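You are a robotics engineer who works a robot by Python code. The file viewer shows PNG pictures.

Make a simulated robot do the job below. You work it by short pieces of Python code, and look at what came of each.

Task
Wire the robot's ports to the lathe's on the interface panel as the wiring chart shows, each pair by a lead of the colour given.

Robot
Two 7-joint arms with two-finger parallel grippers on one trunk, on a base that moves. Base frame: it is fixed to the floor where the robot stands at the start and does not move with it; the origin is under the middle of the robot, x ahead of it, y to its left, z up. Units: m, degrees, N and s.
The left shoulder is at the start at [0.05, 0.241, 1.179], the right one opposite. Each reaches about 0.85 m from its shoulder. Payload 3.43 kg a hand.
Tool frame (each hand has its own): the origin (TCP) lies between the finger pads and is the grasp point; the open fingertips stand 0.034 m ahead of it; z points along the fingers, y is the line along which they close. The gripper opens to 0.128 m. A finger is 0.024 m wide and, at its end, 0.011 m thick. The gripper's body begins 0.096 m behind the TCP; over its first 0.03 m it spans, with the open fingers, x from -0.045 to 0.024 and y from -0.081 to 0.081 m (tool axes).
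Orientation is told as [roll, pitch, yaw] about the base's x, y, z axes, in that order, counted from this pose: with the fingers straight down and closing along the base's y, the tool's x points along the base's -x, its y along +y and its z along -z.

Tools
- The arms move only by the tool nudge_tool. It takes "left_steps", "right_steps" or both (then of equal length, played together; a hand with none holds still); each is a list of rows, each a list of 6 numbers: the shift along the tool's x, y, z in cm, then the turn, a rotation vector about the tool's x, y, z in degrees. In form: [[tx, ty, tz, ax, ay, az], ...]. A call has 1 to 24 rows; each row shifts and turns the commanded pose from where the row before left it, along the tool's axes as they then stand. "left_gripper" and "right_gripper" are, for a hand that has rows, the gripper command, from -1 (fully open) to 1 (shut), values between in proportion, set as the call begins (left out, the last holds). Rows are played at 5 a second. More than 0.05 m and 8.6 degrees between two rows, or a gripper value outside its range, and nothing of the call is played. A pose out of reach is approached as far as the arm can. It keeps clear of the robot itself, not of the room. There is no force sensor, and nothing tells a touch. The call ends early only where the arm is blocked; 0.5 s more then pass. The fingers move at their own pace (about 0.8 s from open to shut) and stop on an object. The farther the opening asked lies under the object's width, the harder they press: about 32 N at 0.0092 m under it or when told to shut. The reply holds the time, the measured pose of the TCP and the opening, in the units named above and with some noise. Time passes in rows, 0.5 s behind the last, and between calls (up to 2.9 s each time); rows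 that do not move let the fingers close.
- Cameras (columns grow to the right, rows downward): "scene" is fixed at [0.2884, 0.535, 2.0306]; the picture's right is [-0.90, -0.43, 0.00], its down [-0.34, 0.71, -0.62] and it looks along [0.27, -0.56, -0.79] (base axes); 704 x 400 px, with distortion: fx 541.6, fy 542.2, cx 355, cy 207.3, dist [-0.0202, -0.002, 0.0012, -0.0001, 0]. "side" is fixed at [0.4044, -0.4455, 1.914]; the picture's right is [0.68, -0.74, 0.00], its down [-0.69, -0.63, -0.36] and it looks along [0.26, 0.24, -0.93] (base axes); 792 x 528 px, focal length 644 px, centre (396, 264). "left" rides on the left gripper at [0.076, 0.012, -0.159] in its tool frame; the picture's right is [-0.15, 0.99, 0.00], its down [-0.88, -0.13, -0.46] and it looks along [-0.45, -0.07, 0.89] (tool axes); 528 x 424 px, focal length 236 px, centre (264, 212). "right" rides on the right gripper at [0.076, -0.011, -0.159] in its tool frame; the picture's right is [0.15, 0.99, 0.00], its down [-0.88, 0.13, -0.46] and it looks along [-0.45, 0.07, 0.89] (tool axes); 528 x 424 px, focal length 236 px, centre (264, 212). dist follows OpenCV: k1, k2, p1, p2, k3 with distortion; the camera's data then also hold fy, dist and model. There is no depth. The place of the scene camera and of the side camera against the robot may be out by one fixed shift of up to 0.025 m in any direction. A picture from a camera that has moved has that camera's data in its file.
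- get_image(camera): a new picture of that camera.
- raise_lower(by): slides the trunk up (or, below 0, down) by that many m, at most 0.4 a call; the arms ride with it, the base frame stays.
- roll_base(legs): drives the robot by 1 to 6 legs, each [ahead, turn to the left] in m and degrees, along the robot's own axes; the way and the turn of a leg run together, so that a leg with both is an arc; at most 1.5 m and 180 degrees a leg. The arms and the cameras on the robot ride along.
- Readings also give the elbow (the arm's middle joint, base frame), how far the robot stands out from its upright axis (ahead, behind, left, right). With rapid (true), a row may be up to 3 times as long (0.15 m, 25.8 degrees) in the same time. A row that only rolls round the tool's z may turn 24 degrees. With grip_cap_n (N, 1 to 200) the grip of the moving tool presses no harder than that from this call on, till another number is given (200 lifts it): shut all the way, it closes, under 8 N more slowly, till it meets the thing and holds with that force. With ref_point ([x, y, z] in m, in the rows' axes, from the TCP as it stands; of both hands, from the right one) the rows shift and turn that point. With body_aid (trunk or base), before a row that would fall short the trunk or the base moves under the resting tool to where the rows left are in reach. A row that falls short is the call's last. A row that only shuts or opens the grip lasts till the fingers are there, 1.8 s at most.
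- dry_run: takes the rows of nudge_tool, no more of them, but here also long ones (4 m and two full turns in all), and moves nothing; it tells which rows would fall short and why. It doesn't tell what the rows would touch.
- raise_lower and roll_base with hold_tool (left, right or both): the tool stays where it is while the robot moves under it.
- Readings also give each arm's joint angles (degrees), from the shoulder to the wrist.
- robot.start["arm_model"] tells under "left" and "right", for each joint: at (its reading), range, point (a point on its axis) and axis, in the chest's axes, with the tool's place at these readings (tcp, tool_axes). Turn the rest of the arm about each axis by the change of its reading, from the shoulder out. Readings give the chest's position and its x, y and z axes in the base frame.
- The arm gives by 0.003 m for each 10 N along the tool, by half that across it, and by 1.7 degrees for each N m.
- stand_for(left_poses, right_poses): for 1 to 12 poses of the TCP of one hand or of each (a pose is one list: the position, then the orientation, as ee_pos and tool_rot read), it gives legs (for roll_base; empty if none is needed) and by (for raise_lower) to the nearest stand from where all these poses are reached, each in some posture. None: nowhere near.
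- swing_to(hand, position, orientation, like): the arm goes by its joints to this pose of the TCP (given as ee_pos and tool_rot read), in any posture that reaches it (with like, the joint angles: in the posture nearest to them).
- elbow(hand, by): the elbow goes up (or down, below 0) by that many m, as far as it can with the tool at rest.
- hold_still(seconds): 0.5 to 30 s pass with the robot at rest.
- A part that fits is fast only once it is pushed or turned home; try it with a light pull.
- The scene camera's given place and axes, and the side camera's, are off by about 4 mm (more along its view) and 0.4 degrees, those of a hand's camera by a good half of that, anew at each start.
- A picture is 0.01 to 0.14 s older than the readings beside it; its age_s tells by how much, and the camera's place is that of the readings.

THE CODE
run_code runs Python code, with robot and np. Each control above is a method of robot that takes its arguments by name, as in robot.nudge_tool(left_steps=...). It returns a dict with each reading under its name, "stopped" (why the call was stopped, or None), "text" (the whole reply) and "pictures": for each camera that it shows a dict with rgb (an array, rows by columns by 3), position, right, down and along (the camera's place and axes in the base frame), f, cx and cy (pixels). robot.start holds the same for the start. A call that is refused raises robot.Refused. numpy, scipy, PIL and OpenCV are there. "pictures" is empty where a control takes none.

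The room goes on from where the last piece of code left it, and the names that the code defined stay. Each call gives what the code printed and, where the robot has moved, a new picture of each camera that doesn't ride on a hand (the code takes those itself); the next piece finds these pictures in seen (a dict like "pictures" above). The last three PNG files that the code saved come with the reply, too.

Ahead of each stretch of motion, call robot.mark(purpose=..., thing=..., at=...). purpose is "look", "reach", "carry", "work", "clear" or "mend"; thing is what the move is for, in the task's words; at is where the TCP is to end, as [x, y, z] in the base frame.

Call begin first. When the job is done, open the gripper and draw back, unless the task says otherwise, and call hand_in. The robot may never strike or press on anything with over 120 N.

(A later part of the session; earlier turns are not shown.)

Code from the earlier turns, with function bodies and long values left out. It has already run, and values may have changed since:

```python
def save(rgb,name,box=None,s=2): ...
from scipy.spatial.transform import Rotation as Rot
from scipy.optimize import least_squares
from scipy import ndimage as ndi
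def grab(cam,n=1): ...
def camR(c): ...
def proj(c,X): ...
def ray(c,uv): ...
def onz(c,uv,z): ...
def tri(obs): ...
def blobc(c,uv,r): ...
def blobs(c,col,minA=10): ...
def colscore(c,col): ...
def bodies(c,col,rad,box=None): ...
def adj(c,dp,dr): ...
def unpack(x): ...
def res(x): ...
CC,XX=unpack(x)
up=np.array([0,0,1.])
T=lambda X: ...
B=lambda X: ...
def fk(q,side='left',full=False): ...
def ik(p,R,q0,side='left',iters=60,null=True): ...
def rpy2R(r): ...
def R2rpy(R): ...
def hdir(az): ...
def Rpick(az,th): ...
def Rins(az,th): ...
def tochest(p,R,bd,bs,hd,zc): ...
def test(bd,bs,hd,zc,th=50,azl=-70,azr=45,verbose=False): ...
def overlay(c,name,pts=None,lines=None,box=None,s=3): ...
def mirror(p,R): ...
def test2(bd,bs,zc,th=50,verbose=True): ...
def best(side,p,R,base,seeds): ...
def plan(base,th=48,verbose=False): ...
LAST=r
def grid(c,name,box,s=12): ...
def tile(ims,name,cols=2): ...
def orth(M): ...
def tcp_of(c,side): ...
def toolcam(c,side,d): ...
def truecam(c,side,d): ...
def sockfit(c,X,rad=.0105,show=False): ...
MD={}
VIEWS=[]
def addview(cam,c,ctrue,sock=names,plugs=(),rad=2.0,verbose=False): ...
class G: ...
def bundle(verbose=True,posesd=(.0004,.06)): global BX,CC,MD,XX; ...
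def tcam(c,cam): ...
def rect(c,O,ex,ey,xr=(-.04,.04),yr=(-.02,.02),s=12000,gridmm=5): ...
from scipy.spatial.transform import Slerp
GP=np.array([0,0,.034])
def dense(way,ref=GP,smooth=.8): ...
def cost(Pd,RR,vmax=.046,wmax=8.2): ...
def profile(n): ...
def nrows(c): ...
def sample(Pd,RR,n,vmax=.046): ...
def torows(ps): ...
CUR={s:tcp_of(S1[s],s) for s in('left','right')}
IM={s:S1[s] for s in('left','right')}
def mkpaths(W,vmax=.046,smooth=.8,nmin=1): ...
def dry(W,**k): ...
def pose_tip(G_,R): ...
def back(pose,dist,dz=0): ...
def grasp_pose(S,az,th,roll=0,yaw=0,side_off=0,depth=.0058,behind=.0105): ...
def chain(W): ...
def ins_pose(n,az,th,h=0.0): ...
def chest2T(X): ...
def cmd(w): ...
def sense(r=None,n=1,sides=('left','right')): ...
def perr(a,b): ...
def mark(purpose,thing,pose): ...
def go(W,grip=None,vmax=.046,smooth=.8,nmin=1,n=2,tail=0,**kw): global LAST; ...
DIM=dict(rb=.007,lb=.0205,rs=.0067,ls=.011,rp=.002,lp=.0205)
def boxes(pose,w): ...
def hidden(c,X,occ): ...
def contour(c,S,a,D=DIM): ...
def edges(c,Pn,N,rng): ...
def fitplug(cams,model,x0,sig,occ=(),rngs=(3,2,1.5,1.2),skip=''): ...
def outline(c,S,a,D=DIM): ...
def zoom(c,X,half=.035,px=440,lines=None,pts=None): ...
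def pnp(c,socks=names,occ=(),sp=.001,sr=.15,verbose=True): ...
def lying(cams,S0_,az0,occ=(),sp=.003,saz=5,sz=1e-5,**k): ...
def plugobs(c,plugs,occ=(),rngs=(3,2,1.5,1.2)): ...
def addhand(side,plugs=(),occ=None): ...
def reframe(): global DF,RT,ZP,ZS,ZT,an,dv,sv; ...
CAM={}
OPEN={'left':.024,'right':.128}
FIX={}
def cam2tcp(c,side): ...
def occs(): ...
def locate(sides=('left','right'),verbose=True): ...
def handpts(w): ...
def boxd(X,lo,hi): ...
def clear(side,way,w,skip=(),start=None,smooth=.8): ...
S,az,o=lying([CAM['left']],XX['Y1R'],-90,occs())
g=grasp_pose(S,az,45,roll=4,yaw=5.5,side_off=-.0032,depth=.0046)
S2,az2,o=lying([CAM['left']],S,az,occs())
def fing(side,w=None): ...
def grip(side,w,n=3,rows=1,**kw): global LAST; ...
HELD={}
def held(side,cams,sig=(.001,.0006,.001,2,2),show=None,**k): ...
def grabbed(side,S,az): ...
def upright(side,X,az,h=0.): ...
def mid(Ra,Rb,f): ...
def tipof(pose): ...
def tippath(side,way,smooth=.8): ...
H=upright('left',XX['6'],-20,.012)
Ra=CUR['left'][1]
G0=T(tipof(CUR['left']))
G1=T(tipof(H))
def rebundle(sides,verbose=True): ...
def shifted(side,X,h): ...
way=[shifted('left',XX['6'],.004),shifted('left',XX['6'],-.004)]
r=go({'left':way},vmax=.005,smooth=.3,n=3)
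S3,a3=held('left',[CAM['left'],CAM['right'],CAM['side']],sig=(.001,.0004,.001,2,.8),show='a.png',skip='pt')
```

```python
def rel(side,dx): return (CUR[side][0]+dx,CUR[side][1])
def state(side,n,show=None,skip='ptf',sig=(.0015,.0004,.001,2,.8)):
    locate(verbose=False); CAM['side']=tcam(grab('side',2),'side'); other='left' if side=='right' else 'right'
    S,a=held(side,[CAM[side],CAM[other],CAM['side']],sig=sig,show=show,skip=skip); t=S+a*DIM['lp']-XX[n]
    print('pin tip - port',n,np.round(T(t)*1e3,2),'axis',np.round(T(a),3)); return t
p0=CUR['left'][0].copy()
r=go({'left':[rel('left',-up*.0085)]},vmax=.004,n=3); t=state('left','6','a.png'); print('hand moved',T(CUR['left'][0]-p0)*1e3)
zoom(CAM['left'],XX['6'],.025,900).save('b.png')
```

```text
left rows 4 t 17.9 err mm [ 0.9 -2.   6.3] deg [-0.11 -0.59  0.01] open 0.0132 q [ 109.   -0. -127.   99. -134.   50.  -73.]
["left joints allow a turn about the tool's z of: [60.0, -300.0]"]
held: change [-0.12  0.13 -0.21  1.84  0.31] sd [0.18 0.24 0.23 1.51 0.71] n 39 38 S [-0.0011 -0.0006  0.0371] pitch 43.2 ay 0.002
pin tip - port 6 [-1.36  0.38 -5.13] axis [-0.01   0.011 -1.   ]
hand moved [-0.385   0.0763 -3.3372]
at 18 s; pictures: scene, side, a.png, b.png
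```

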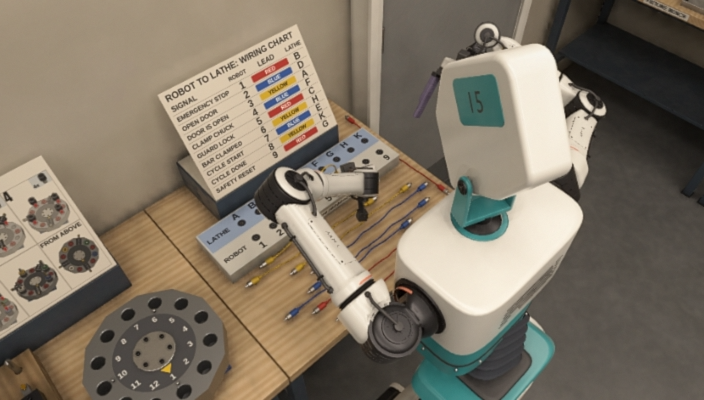

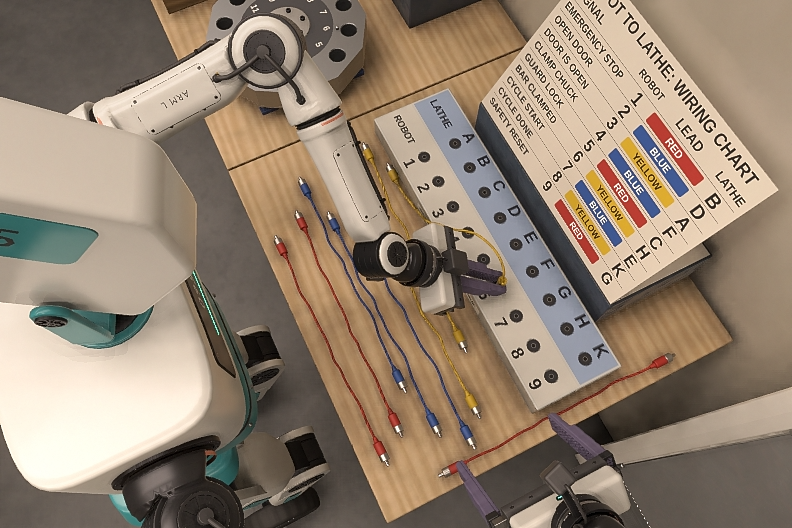

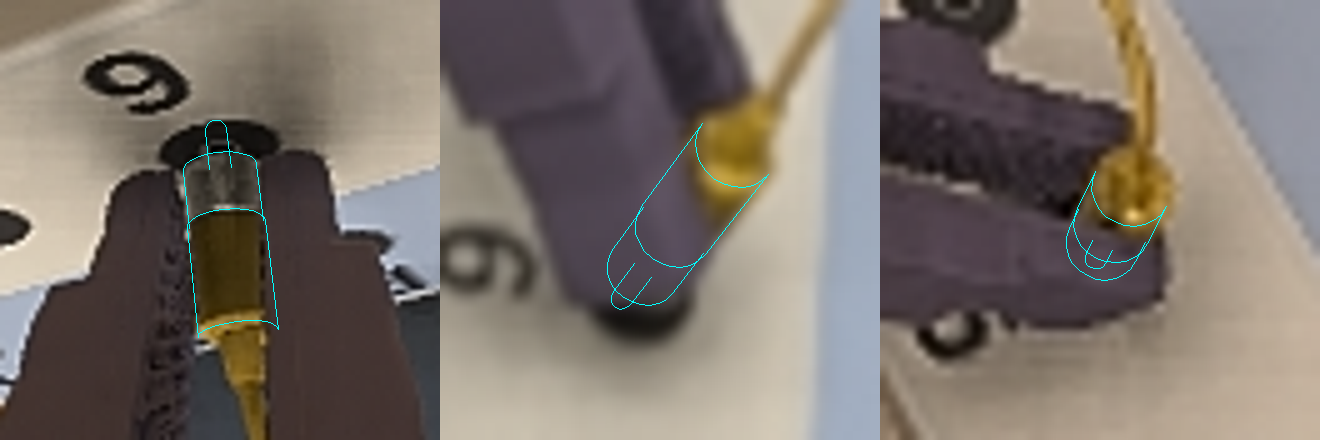

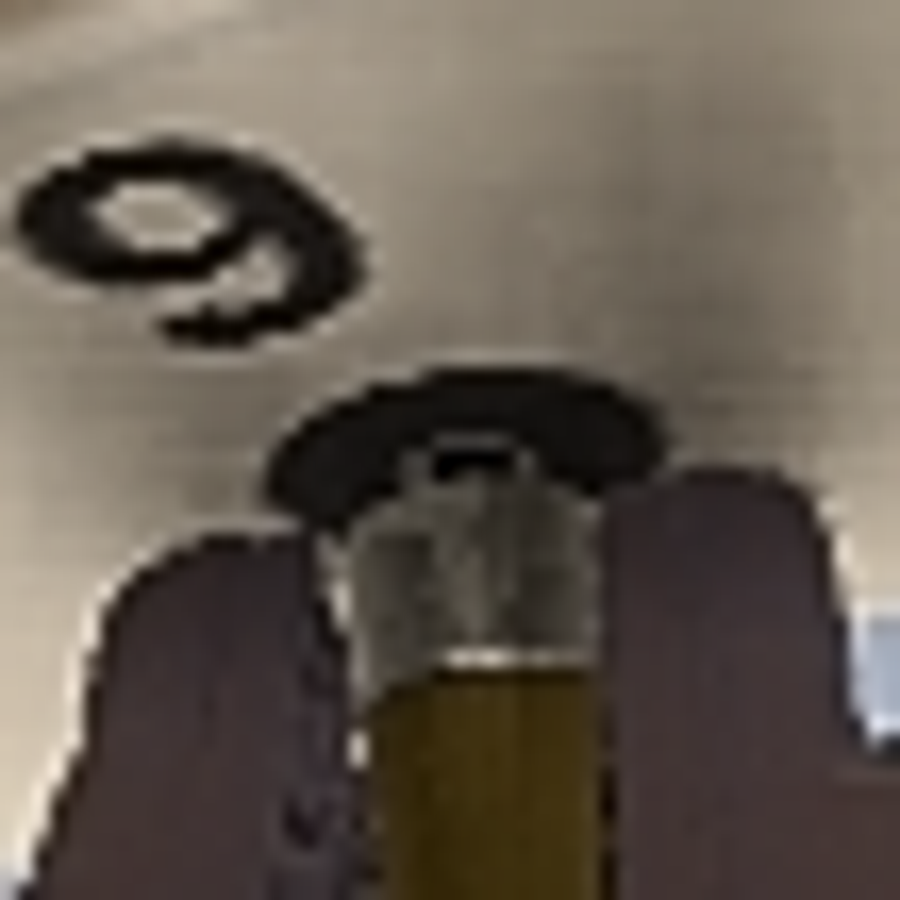

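```python
p1=CUR['left'][0].copy()
sense(None,6); t=state('left','6'); print('hand moved',T(CUR['left'][0]-p1)*1e3)
print(LAST['text'])
S_,a_=HELD['left']; p,R=CUR['left']; S=p+R@S_; a=R@a_
ims=[zoom(CAM['left'],XX['6']+up*.012,.03,660),zoom(CAM['left'],XX['6']+up*.012,.03,660,lines=outline(CAM['left'],XX['6']+up*DIM['ls'],-up)+[[XX['6']+r_*hdir(t_) for t_ in range(0,361,15)] for r_ in(.011,.004)])]
tile(ims,'a.png')
overlay(CAM['left'],'b.png',None,None,None,2.5)
```

```text
held: change [0.03 0.05 0.01 0.77 0.09] sd [0.18 0.24 0.23 1.46 0.69] n 39 38 S [-0.001  -0.0005  0.037 ] pitch 42.4 ay 0.004
pin tip - port 6 [-1.79  0.64 -5.12] axis [-0.023  0.017 -1.   ]
hand moved [-0.0781  0.0139  0.0349]
clock: 17.9
left_ee_pos: [0.755, -0.3137, 0.9247]
left_tool_rot: [0.4, -46.1, -41.5]
left_opening: 0.0132
left_joint angles: [108.6, -0.5, -127.1, 98.7, -133.6, 49.6, -72.8]
left_elbow: [0.6826, 0.0295, 1.2667]
right_ee_pos: [0.5499, -0.5131, 1.0577]
right_tool_rot: [0.0, 35.0, -111.4]
right_opening: 0.1278
right_joint angles: [57.6, 71.7, -36.4, 95.3, -64.5, 99.3, -62.7]
right_elbow: [0.2246, -0.6026, 1.135]
left joints allow a turn about the tool's z of: [60.0, -300.0]
trunk travel left (down, up): [-0.35, 0.051]
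robot x, y, heading: [0.2783, -0.0478, -21.1]
stands out: [0.574, 0.28, 0.302, 0.595]
chest position: [0.278, -0.0501, 1.1812]
chest axes: [[0.9327, -0.3607, 0.0014], [0.3607, 0.9327, -0.0003], [-0.0011, 0.0008, 1.0]]
at 18 s; pictures: a.png, b.png
```

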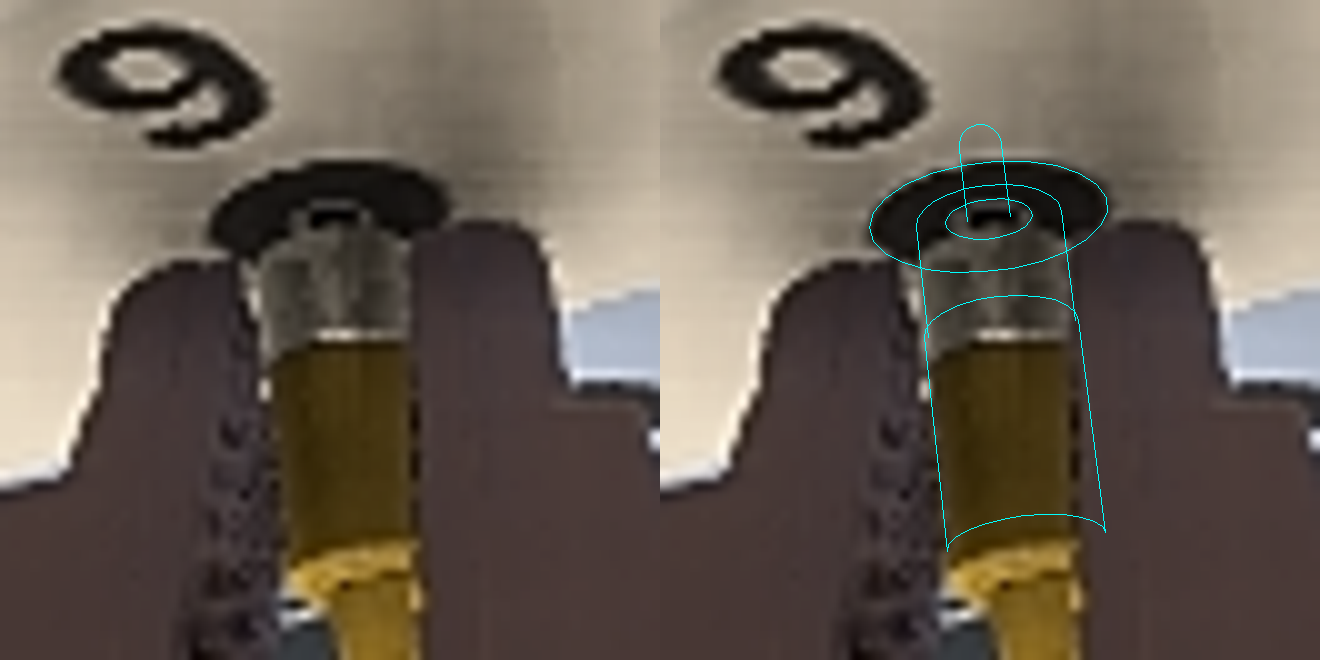

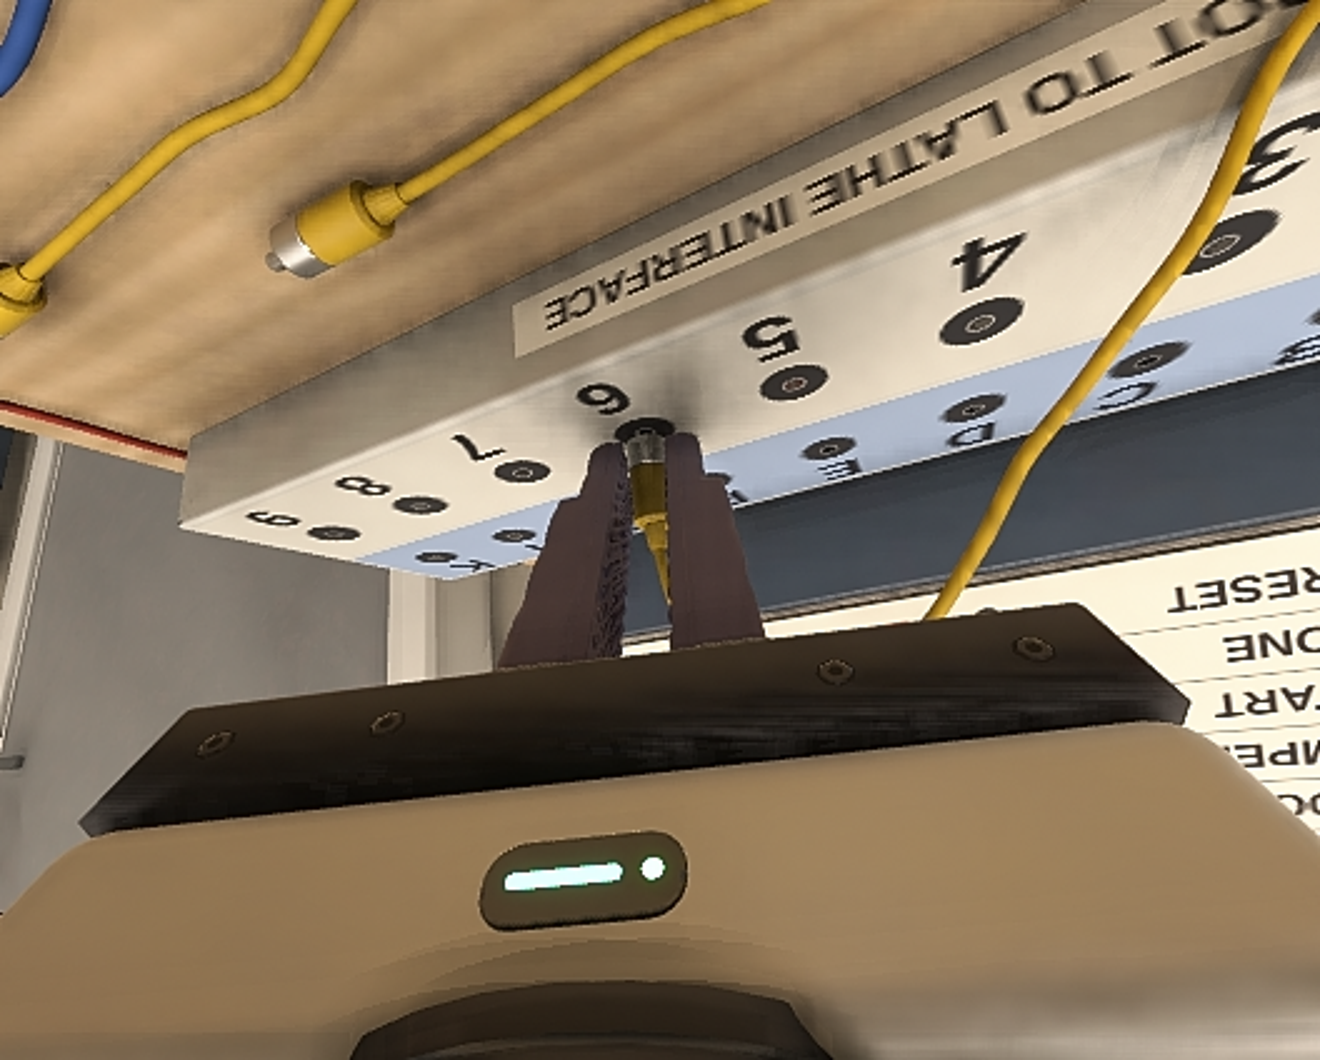

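```python
HELD['left']=(np.array([-.0014,-.0007,.0375]),np.array([.7071,-.003,.7071])); HK=HELD['left']
p0=CUR['left'][0].copy(); R00=CUR['left'][1].copy()
r=go({'left':[rel('left',-up*.004+hdir(-20)*.0013)]},vmax=.003,n=4); t=state('left','6',sig=(.0015,.0003,.0005,1,.6)); print('hand moved',T(CUR['left'][0]-p0)*1e3,perr(CUR['left'],(p0,R00))[1])
def seatpic(side,n,name='a.png'):
    c=CAM[side]; X=XX[n]+up*.012
    tile([zoom(c,X,.03,660),zoom(c,X,.03,660,lines=outline(c,XX[n]+up*DIM['ls'],-up)+[[XX[n]+.011*hdir(t_) for t_ in range(0,361,15)]])],name)
seatpic('left','6')
```

```text
left rows 2 t 18.6 err mm [ 0.4 -0.6 -0.6] deg [0.03 0.24 0.  ] open 0.0132 q [ 108.   -1. -127.   98. -134.   49.  -73.]
["left joints allow a turn about the tool's z of: [60.0, -300.0]"]
held: change [-0.    0.03 -0.03  0.5  -0.06] sd [0.19 0.22 0.19 0.91 0.58] n 39 36 S [-0.0013 -0.0007  0.0374] pitch 44.5 ay -0.004
pin tip - port 6 [-0.38 -0.25 -9.43] axis [ 0.006 -0.002 -1.   ]
hand moved [ 0.49   -0.1596 -4.1694] [ 0.0366  0.1923 -0.0226]
at 19 s; pictures: scene, side, a.png
```

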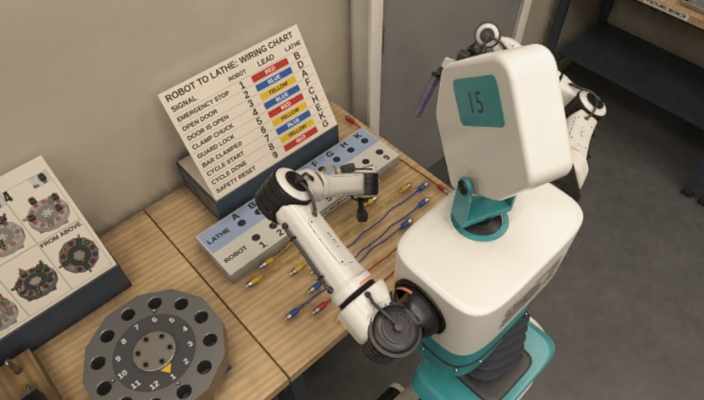

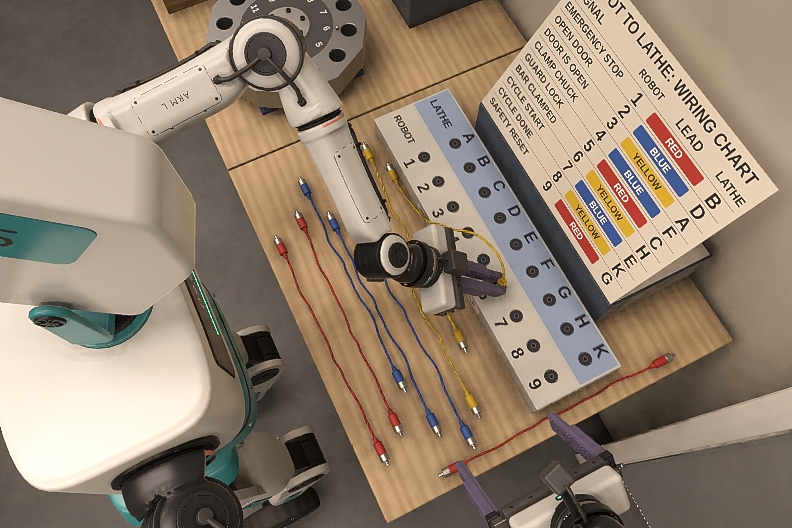

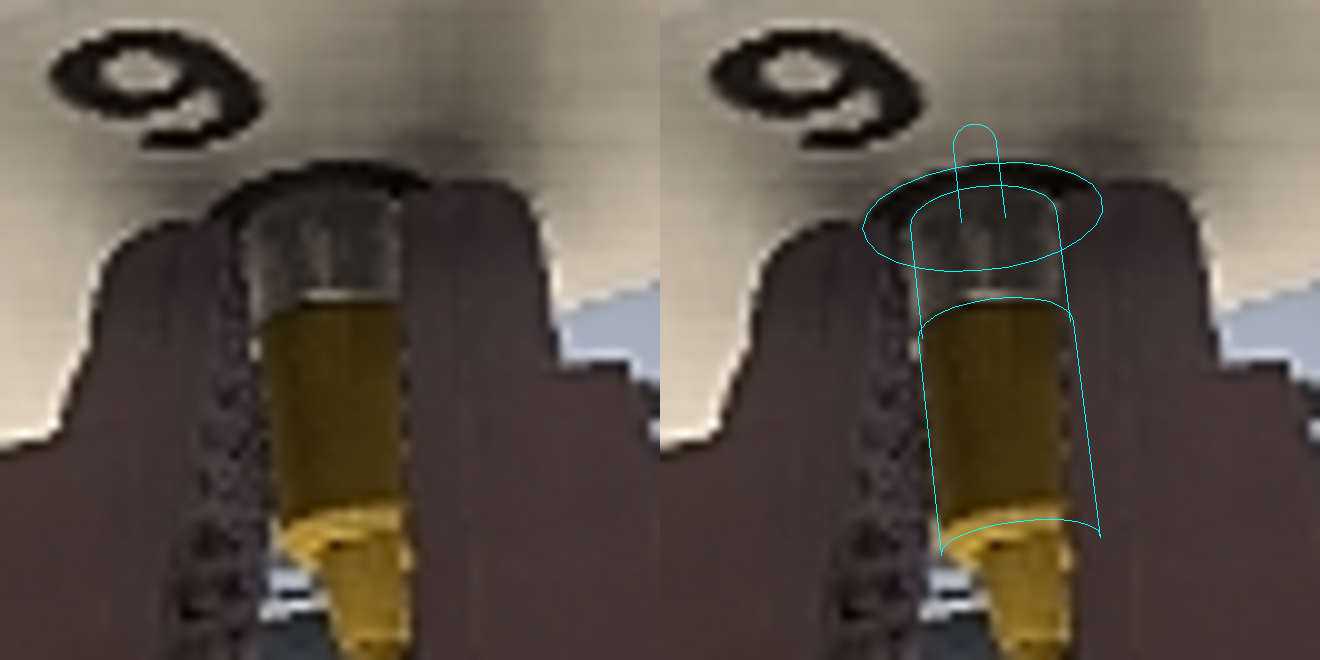

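```python
p0=CUR['left'][0].copy(); R00=CUR['left'][1].copy(); HELD['left']=HK
r=go({'left':[rel('left',-up*.0025+hdir(-20)*.0004)]},vmax=.003,n=4); t=state('left','6',sig=(.0015,.0003,.0005,1,.6)); print('hand moved',T(CUR['left'][0]-p0)*1e3,perr(CUR['left'],(p0,R00))[1])
seatpic('left','6')
```

```text
left rows 1 t 19.2 err mm [-0.2 -1.3  2.4] deg [-0.07 -0.27  0.06] open 0.0132 q [ 108.   -1. -127.   98. -134.   50.  -73.]
["left joints allow a turn about the tool's z of: [60.0, -300.0]"]
held: change [-0.02  0.01 -0.08  0.33 -0.1 ] sd [0.19 0.24 0.19 0.92 0.59] n 38 36 S [-0.0013 -0.0007  0.0374] pitch 44.7 ay -0.005
pin tip - port 6 [-0.21 -0.42 -9.43] axis [ 0.013 -0.005 -1.   ]
hand moved [-0.0713 -0.0829 -0.1499] [-0.0808 -0.2581  0.0645]
at 19 s; pictures: scene, side, a.png
```

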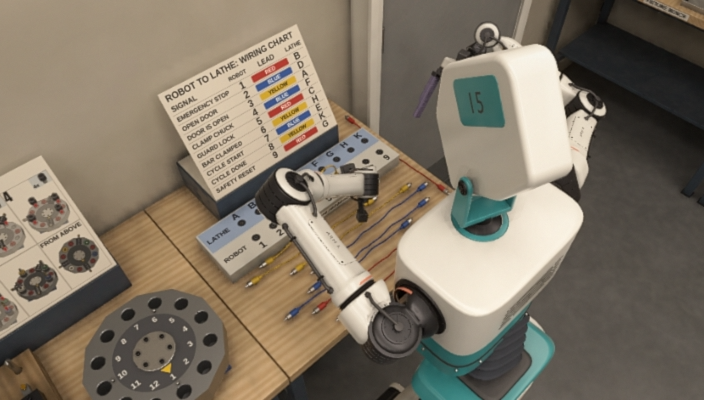

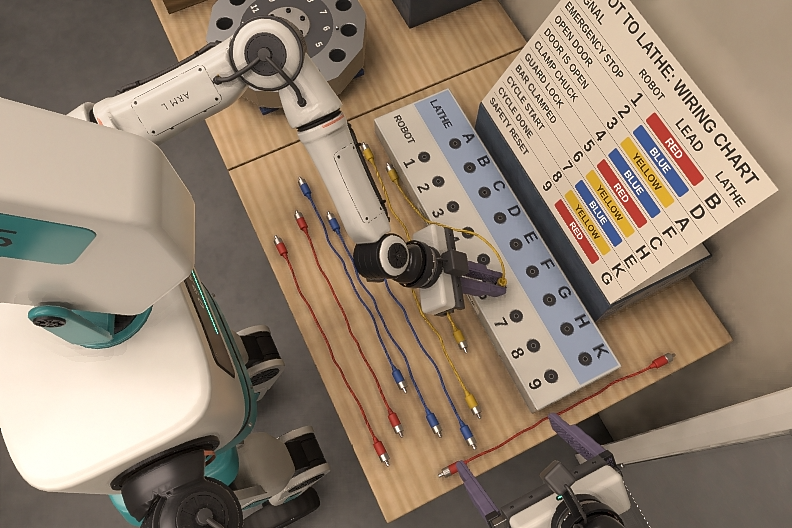

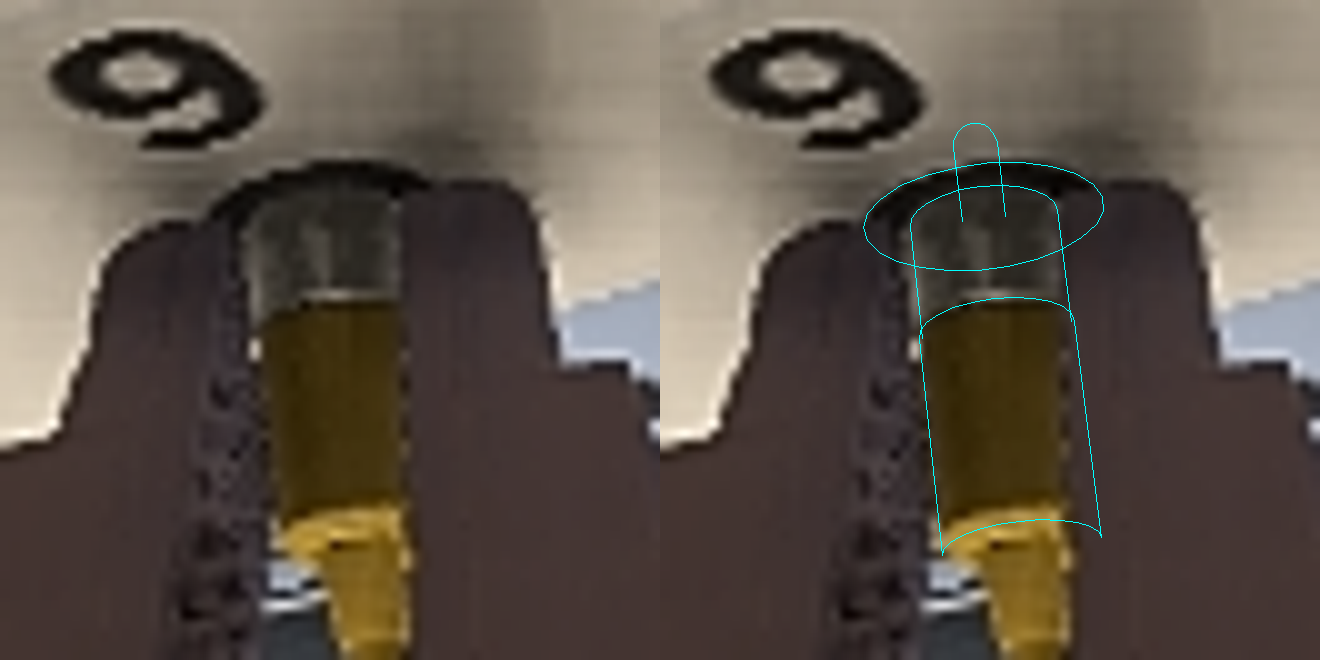

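```python
p0=CUR['left'][0].copy(); R00=CUR['left'][1].copy(); HELD['left']=HK
r=go({'left':[rel('left',up*.0108-hdir(-20)*.0017)]},vmax=.008,n=4); t=state('left','6',sig=(.0015,.0003,.0005,1,.6)); print('hand moved',T(CUR['left'][0]-p0)*1e3,perr(CUR['left'],(p0,R00))[1])
seatpic('left','6')
cs=CAM['side']; tile([zoom(cs,XX['Y1L'],.09,660),zoom(tcam(grab('scene',3),'scene'),XX['Y1L'],.09,660)],'b.png')
```

```text
left rows 2 t 19.9 err mm [  2.9  -1.9 -10.1] deg [ 0.29  1.06 -0.13] open 0.0132 q [ 108.   -0. -127.   98. -132.   49.  -74.]
["left joints allow a turn about the tool's z of: [60.0, -300.0]"]
held: change [-0.1  -0.15 -0.08  0.43  0.15] sd [0.17 0.22 0.19 0.9  0.59] n 38 38 S [-0.0014 -0.0008  0.0373] pitch 44.6 ay -0.0
pin tip - port 6 [-0.47 -0.35 -9.19] axis [-0.005  0.004 -1.   ]
hand moved [ 0.6203 -0.0757  0.6581] [ 0.2545  0.9995 -0.128 ]
at 20 s; pictures: scene, side, a.png, b.png
```

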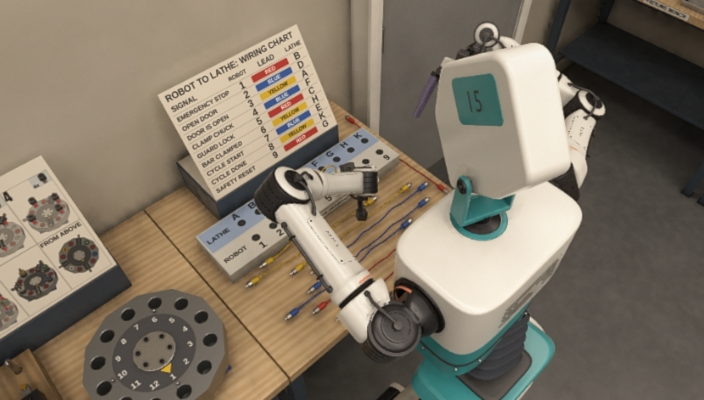

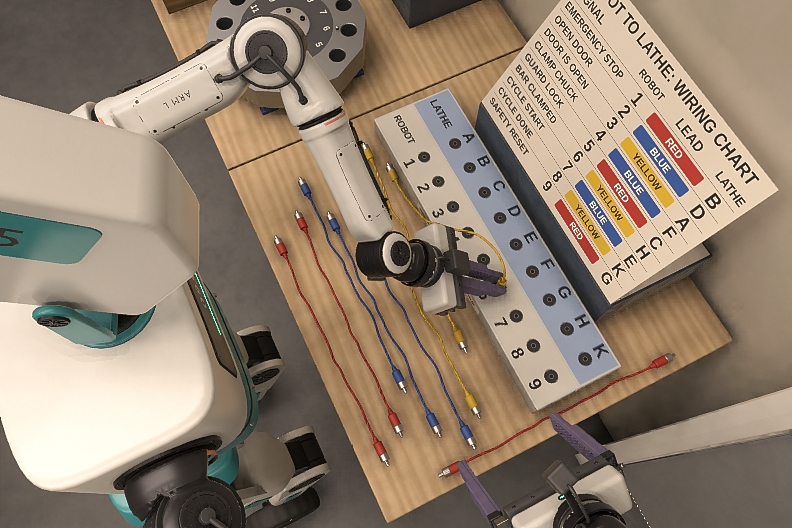

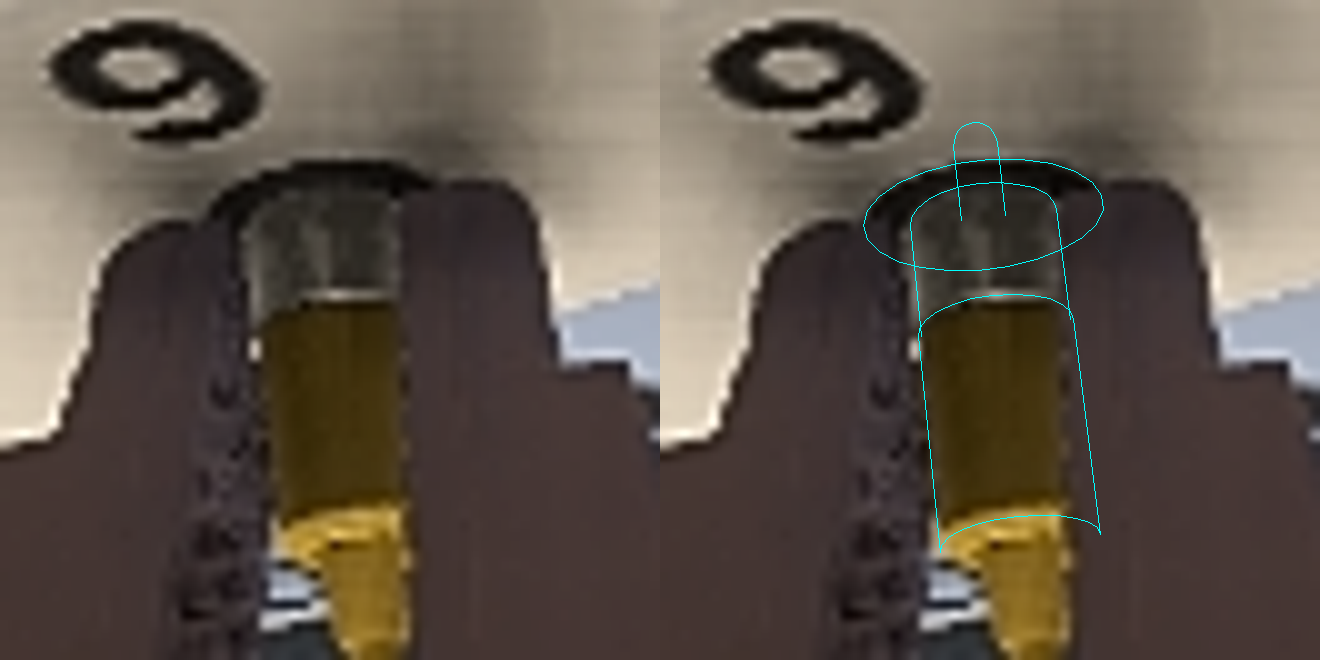

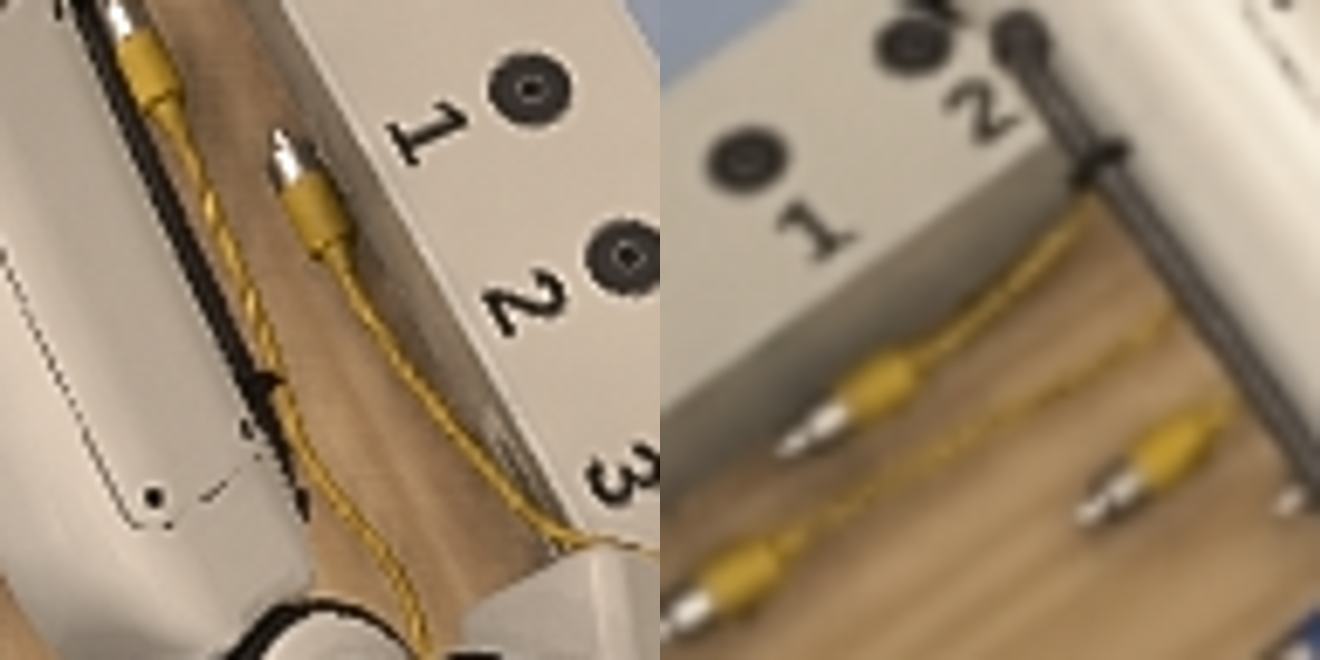

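```python
CAM['scene']=tcam(grab('scene',4),'scene'); CAM['side']=tcam(grab('side',4),'side')
def free(cams,S0_,az0,el0=0,sig=(.004,.004,.002,8,6),occ=(),**k):
    md=lambda x:(B(x[:3]),hdir(x[3])*np.cos(np.radians(x[4]))+up*np.sin(np.radians(x[4]))); t=T(S0_)
    x,o=fitplug(cams,md,[t[0],t[1],t[2],az0,el0],sig,occ,**k); print('plug',np.round(x,4),'n',o['n'],o['inl'],'sd',np.round(o['sd'],4)); return (*md(x),x)
def unzoom(c,X,half,px,u,v):
    uv=proj(c,X)[0]; h=max(6,int(half*c['f']/((X-c['position'])@c['along']))); s=px/(2*h); return np.array([int(uv[0])-h+u/s-.5,int(uv[1])-h+v/s-.5])
Sg,e=tri([(CAM['side'],unzoom(CAM['side'],XX['Y1L'],.09,660,303,186)),(CAM['scene'],unzoom(CAM['scene'],XX['Y1L'],.09,660,188,410))]); print(T(Sg),e)
S,a,x=free([CAM['side'],CAM['scene']],Sg,90)
tile([zoom(CAM[k],S,.045,660,lines=outline(CAM[k],S,a)+[[B([DF,.1,ZT]),B([DF,.36,ZT])],[B([DF,.1,ZS]),B([DF,.36,ZS])]]) for k in('side','scene')],'a.png'); print(DF,ZP)
```

```text
[0.7825 0.2682 0.8484] [np.float64(0.000767467550434811), np.float64(0.0007674675504348217)]
plug [ 0.7837  0.2681  0.847  86.1307 -4.2148] n 88 71 sd [0.0003 0.0003 0.0005 1.2378 2.1135]
0.7941849635216358 0.8461657499698244
at 20 s; pictures: a.png
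```

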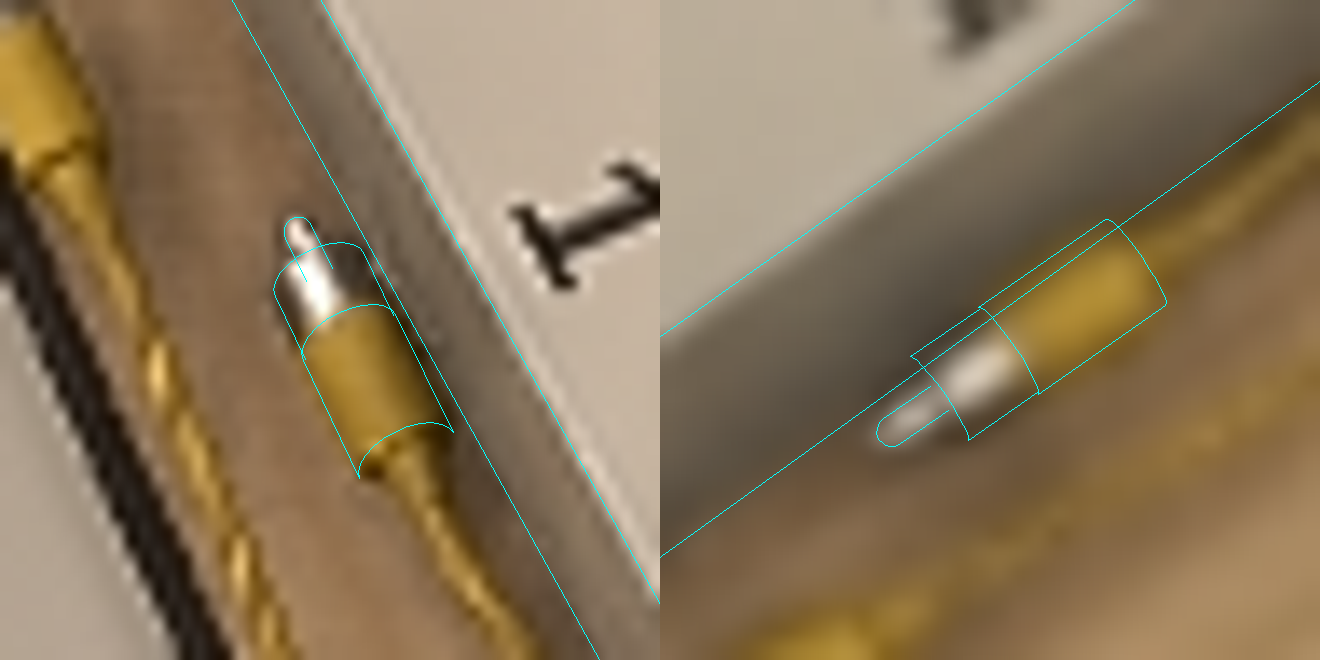

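```python
from scipy.interpolate import CubicSpline
Y1L=S.copy(); aY1=a.copy()
def ridge(c,col):
    s=colscore(c,col).astype(np.float32); return s
def trace(cams,col,knots,fix=(0,-1),occ=(),iters=6,sm=1.0,rng=(14,8,5,3,2,2)):
    """knots: rough table-frame points along the cable"""
    K=np.array(knots,float); u=np.r_[0,np.cumsum(np.linalg.norm(np.diff(K,axis=0),axis=1))]; t=np.linspace(0,u[-1],70)
    M=CubicSpline(u,np.eye(len(K)))(t); M2=CubicSpline(u,np.eye(len(K)))(t,2); sc=[ridge(c,col) for c in cams]; K0=K.copy()
    sg=np.full((len(K),1),.02); sg[list(fix)]=.001
    for R_ in rng:
        X=B(M@K); E=[]
        for c,s in zip(cams,sc):
            uv=proj(c,X); tg=np.gradient(uv,axis=0); nn=np.c_[-tg[:,1],tg[:,0]]/np.linalg.norm(tg,axis=1)[:,None]; dist=(X-c['position'])@c['along']; ppm=c['f']/np.maximum(dist,.03)
            ts=np.linspace(-1,1,61)[None,:]*(R_*1e-3*ppm+1.5)[:,None]; q=uv[:,None]+ts[...,None]*nn[:,None]
            v=ndi.map_coordinates(s,[q[...,1],q[...,0]],order=1); w=v*np.exp(-np.linspace(-1,1,61)**2*1.5); k=w.argmax(1); tk=ts[np.arange(len(k)),k]
            ww=v*(abs(ts-tk[:,None])<(.003*ppm+1)[:,None]); tk=(ww*ts).sum(1)/(ww.sum(1)+1e-9)
            ok=(v.max(1)>.35)&~hidden(c,X,occ)&(dist>.04); E.append((uv+nn*tk[:,None],nn,ok/ppm/.001))
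        f=lambda k:np.concatenate([((proj(c,B(M@k.reshape(-1,3)))-q)*nn).sum(1)*w for c,(q,nn,w) in zip(cams,E)]+[((k.reshape(-1,3)-K0)/sg).ravel(),(M2@k.reshape(-1,3)).ravel()*.008*sm])
        K=least_squares(f,K.ravel(),loss='soft_l1',x_scale=.001,max_nfev=15).x.reshape(-1,3)
    X=M@K; print('length',np.linalg.norm(np.diff(X,axis=0),axis=1).sum().round(3),'seen',[int((e[2]>0).sum()) for e in E]); return X
t6=T(XX['6']); tp=T(Y1L-aY1*.031)
cams=[CAM[k] for k in('left','right','side','scene')]
X=trace(cams,'y',[t6+[0,0,.042],t6+[0,.01,.075],t6+[.005,.05,.10],[.83,.08,.95],[.795,.125,.895],[.785,.18,.862],tp],occ=occs())
print(X[::4])
tile([overlay(CAM['left'],None,None,[B(X)],(200,0,528,280),2),overlay(CAM['right'],None,None,[B(X)],(260,0,460,140),3.3),overlay(CAM['side'],None,None,[B(X)],(370,150,530,300),4),overlay(CAM['scene'],None,None,[B(X)],(240,150,380,280),4.6)],'a.png')
```

```text
length 0.368 seen [32, 5, 40, 8]
[[ 0.8419 -0.0291  0.9255]
 [ 0.8428 -0.0218  0.9517]
 [ 0.8402 -0.0096  0.9717]
 [ 0.8356  0.0059  0.9836]
 [ 0.8306  0.0227  0.9854]
 [ 0.8265  0.0394  0.9763]
 [ 0.8231  0.0554  0.9603]
 [ 0.8197  0.0705  0.9428]
 [ 0.8159  0.0842  0.9286]
 [ 0.8116  0.0966  0.9182]
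 [ 0.8072  0.1079  0.9094]
 [ 0.803   0.1185  0.8994]
 [ 0.7993  0.1287  0.8861]
 [ 0.796   0.1397  0.8707]
 [ 0.7928  0.1534  0.8561]
 [ 0.7897  0.1715  0.8452]
 [ 0.7862  0.1957  0.8408]
 [ 0.7822  0.2279  0.8458]]
at 20 s; pictures: a.png
```

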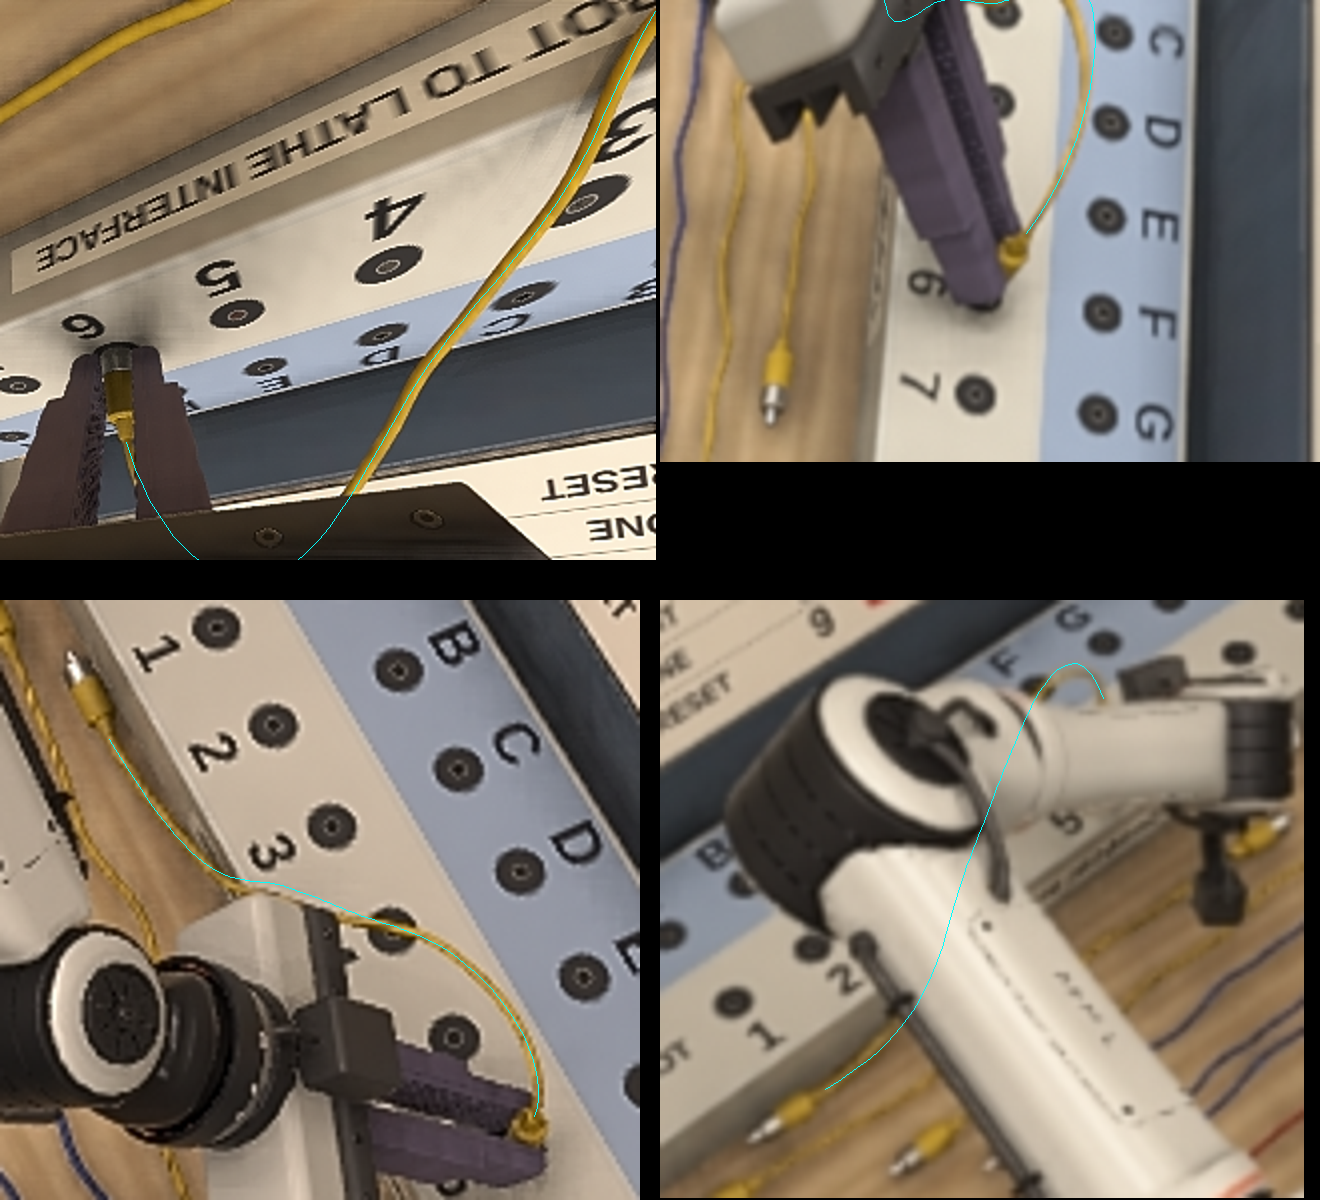

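```python
def tipT(dsz,R): return pose_tip(B(dsz),R)
FIX['6']='Y1'; HELD.pop('left')
Rv=Rpick(-90,0); Ra=CUR['left'][1]
way=[back(CUR['left'],.045),tipT([.775,.035,.962],mid(Ra,Rv,.5)),tipT([.790,.095,.958],mid(Ra,Rv,.92)),tipT([.809,.10,.945],Rv)]
clear('left',way,.028)
def cabclear(side,way,w,X,**k):
    Pd,RR=dense([CUR[side]]+list(way),**k); Xb=B(X); out=[]
    for i in range(0,400,21):
        L=(Xb-Pd[i])@RR[i].as_matrix(); out.append(min(boxd(L,lo,hi).min() for _,lo,hi in boxes(None,w)))
    print('cable clear',np.round(np.array(out)*1e3).astype(int))
cabclear('left',way,.028,X); r=dry({'left':way+[tipT([.809,.10,.888],Rv),tipT([.7735,.10,.888],Rv),tipT([.7735,.12,ZT+.001],Rv),tipT([.7735,.225,ZT+.001],Rv)]})
if 'every row' in r['text']:
    mark('clear','yellow lead',way[0]); grip('left',.028,n=1); CUR['left']=(way[0][0]+Ra[:,2]*.045+up*.001,Ra)
    mark('mend','yellow lead',way[-1]); r=go({'left':way},n=3); locate(); print('vis err',perr(CUR['left'],way[-1]))
    CAM['scene']=tcam(grab('scene',3),'scene'); CAM['side']=tcam(grab('side',3),'side')
    X2=trace([CAM[k] for k in('left','right','side','scene')],'y',X[[0,8,16,24,32,40,48,56,63,69]],occ=occs(),sm=.5); print(X2[::4])
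    tile([overlay(CAM['left'],None,None,[B(X2)]+fing('left'),(120,20,420,290),2.2),overlay(CAM['right'],None,None,[B(X2)],(260,0,460,140),3.3),overlay(CAM['side'],None,None,[B(X2)],(370,150,530,300),4),overlay(CAM['scene'],None,None,[B(X2)],(240,150,380,280),4.6)],'a.png')
```

```text
clear mm {'panel': (np.float64(4.1), 0, 'finger'), 'plug6': (np.float64(6.7), 8, 'finger')}
cable clear [18 19 28 33 35 34 33 35 38 36 32 27 21 17 16 17 16 14 14 15]
rows 21 every row is in reach
t 21.6 open 0.0286 None
left rows 17 t 26.2 err mm [-0.9 -1.2  1. ] deg [-0.08  0.03  0.22] open 0.0286 q [ 106.   11. -108.   71.  -70.   81.  -34.]
["left joints allow a turn about the tool's z of: [140.0, -220.0]"]
pnp 245CDEF shift [ 0.14 -0.35  0.89] [-0.06 -0.04 -0.03] rms 0.43
pnp 45789CDEFGHK shift [-0.54 -0.5   1.51] [ 0.05  0.01 -0.02] rms 0.34
vis err (array([-0.5983, -1.7595,  1.8196]), array([-0.1342, -0.0051,  0.1864]))
length 0.36 seen [43, 23, 60, 0]
[[ 0.8422 -0.0292  0.9255]
 [ 0.8439 -0.0219  0.949 ]
 [ 0.8434 -0.009   0.963 ]
 [ 0.8409  0.0068  0.9697]
 [ 0.8366  0.0234  0.9716]
 [ 0.8309  0.0384  0.9702]
 [ 0.8253  0.0512  0.9642]
 [ 0.8208  0.062   0.9521]
 [ 0.8157  0.0734  0.9375]
 [ 0.8077  0.0889  0.924 ]
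 [ 0.799   0.1087  0.9057]
 [ 0.7927  0.1288  0.8833]
 [ 0.7894  0.1425  0.8707]
 [ 0.7885  0.1539  0.8633]
 [ 0.7887  0.1702  0.8509]
 [ 0.7886  0.1909  0.8377]
 [ 0.7869  0.2128  0.8322]
 [ 0.7825  0.233   0.8427]]
at 26 s; pictures: scene, side, a.png
```

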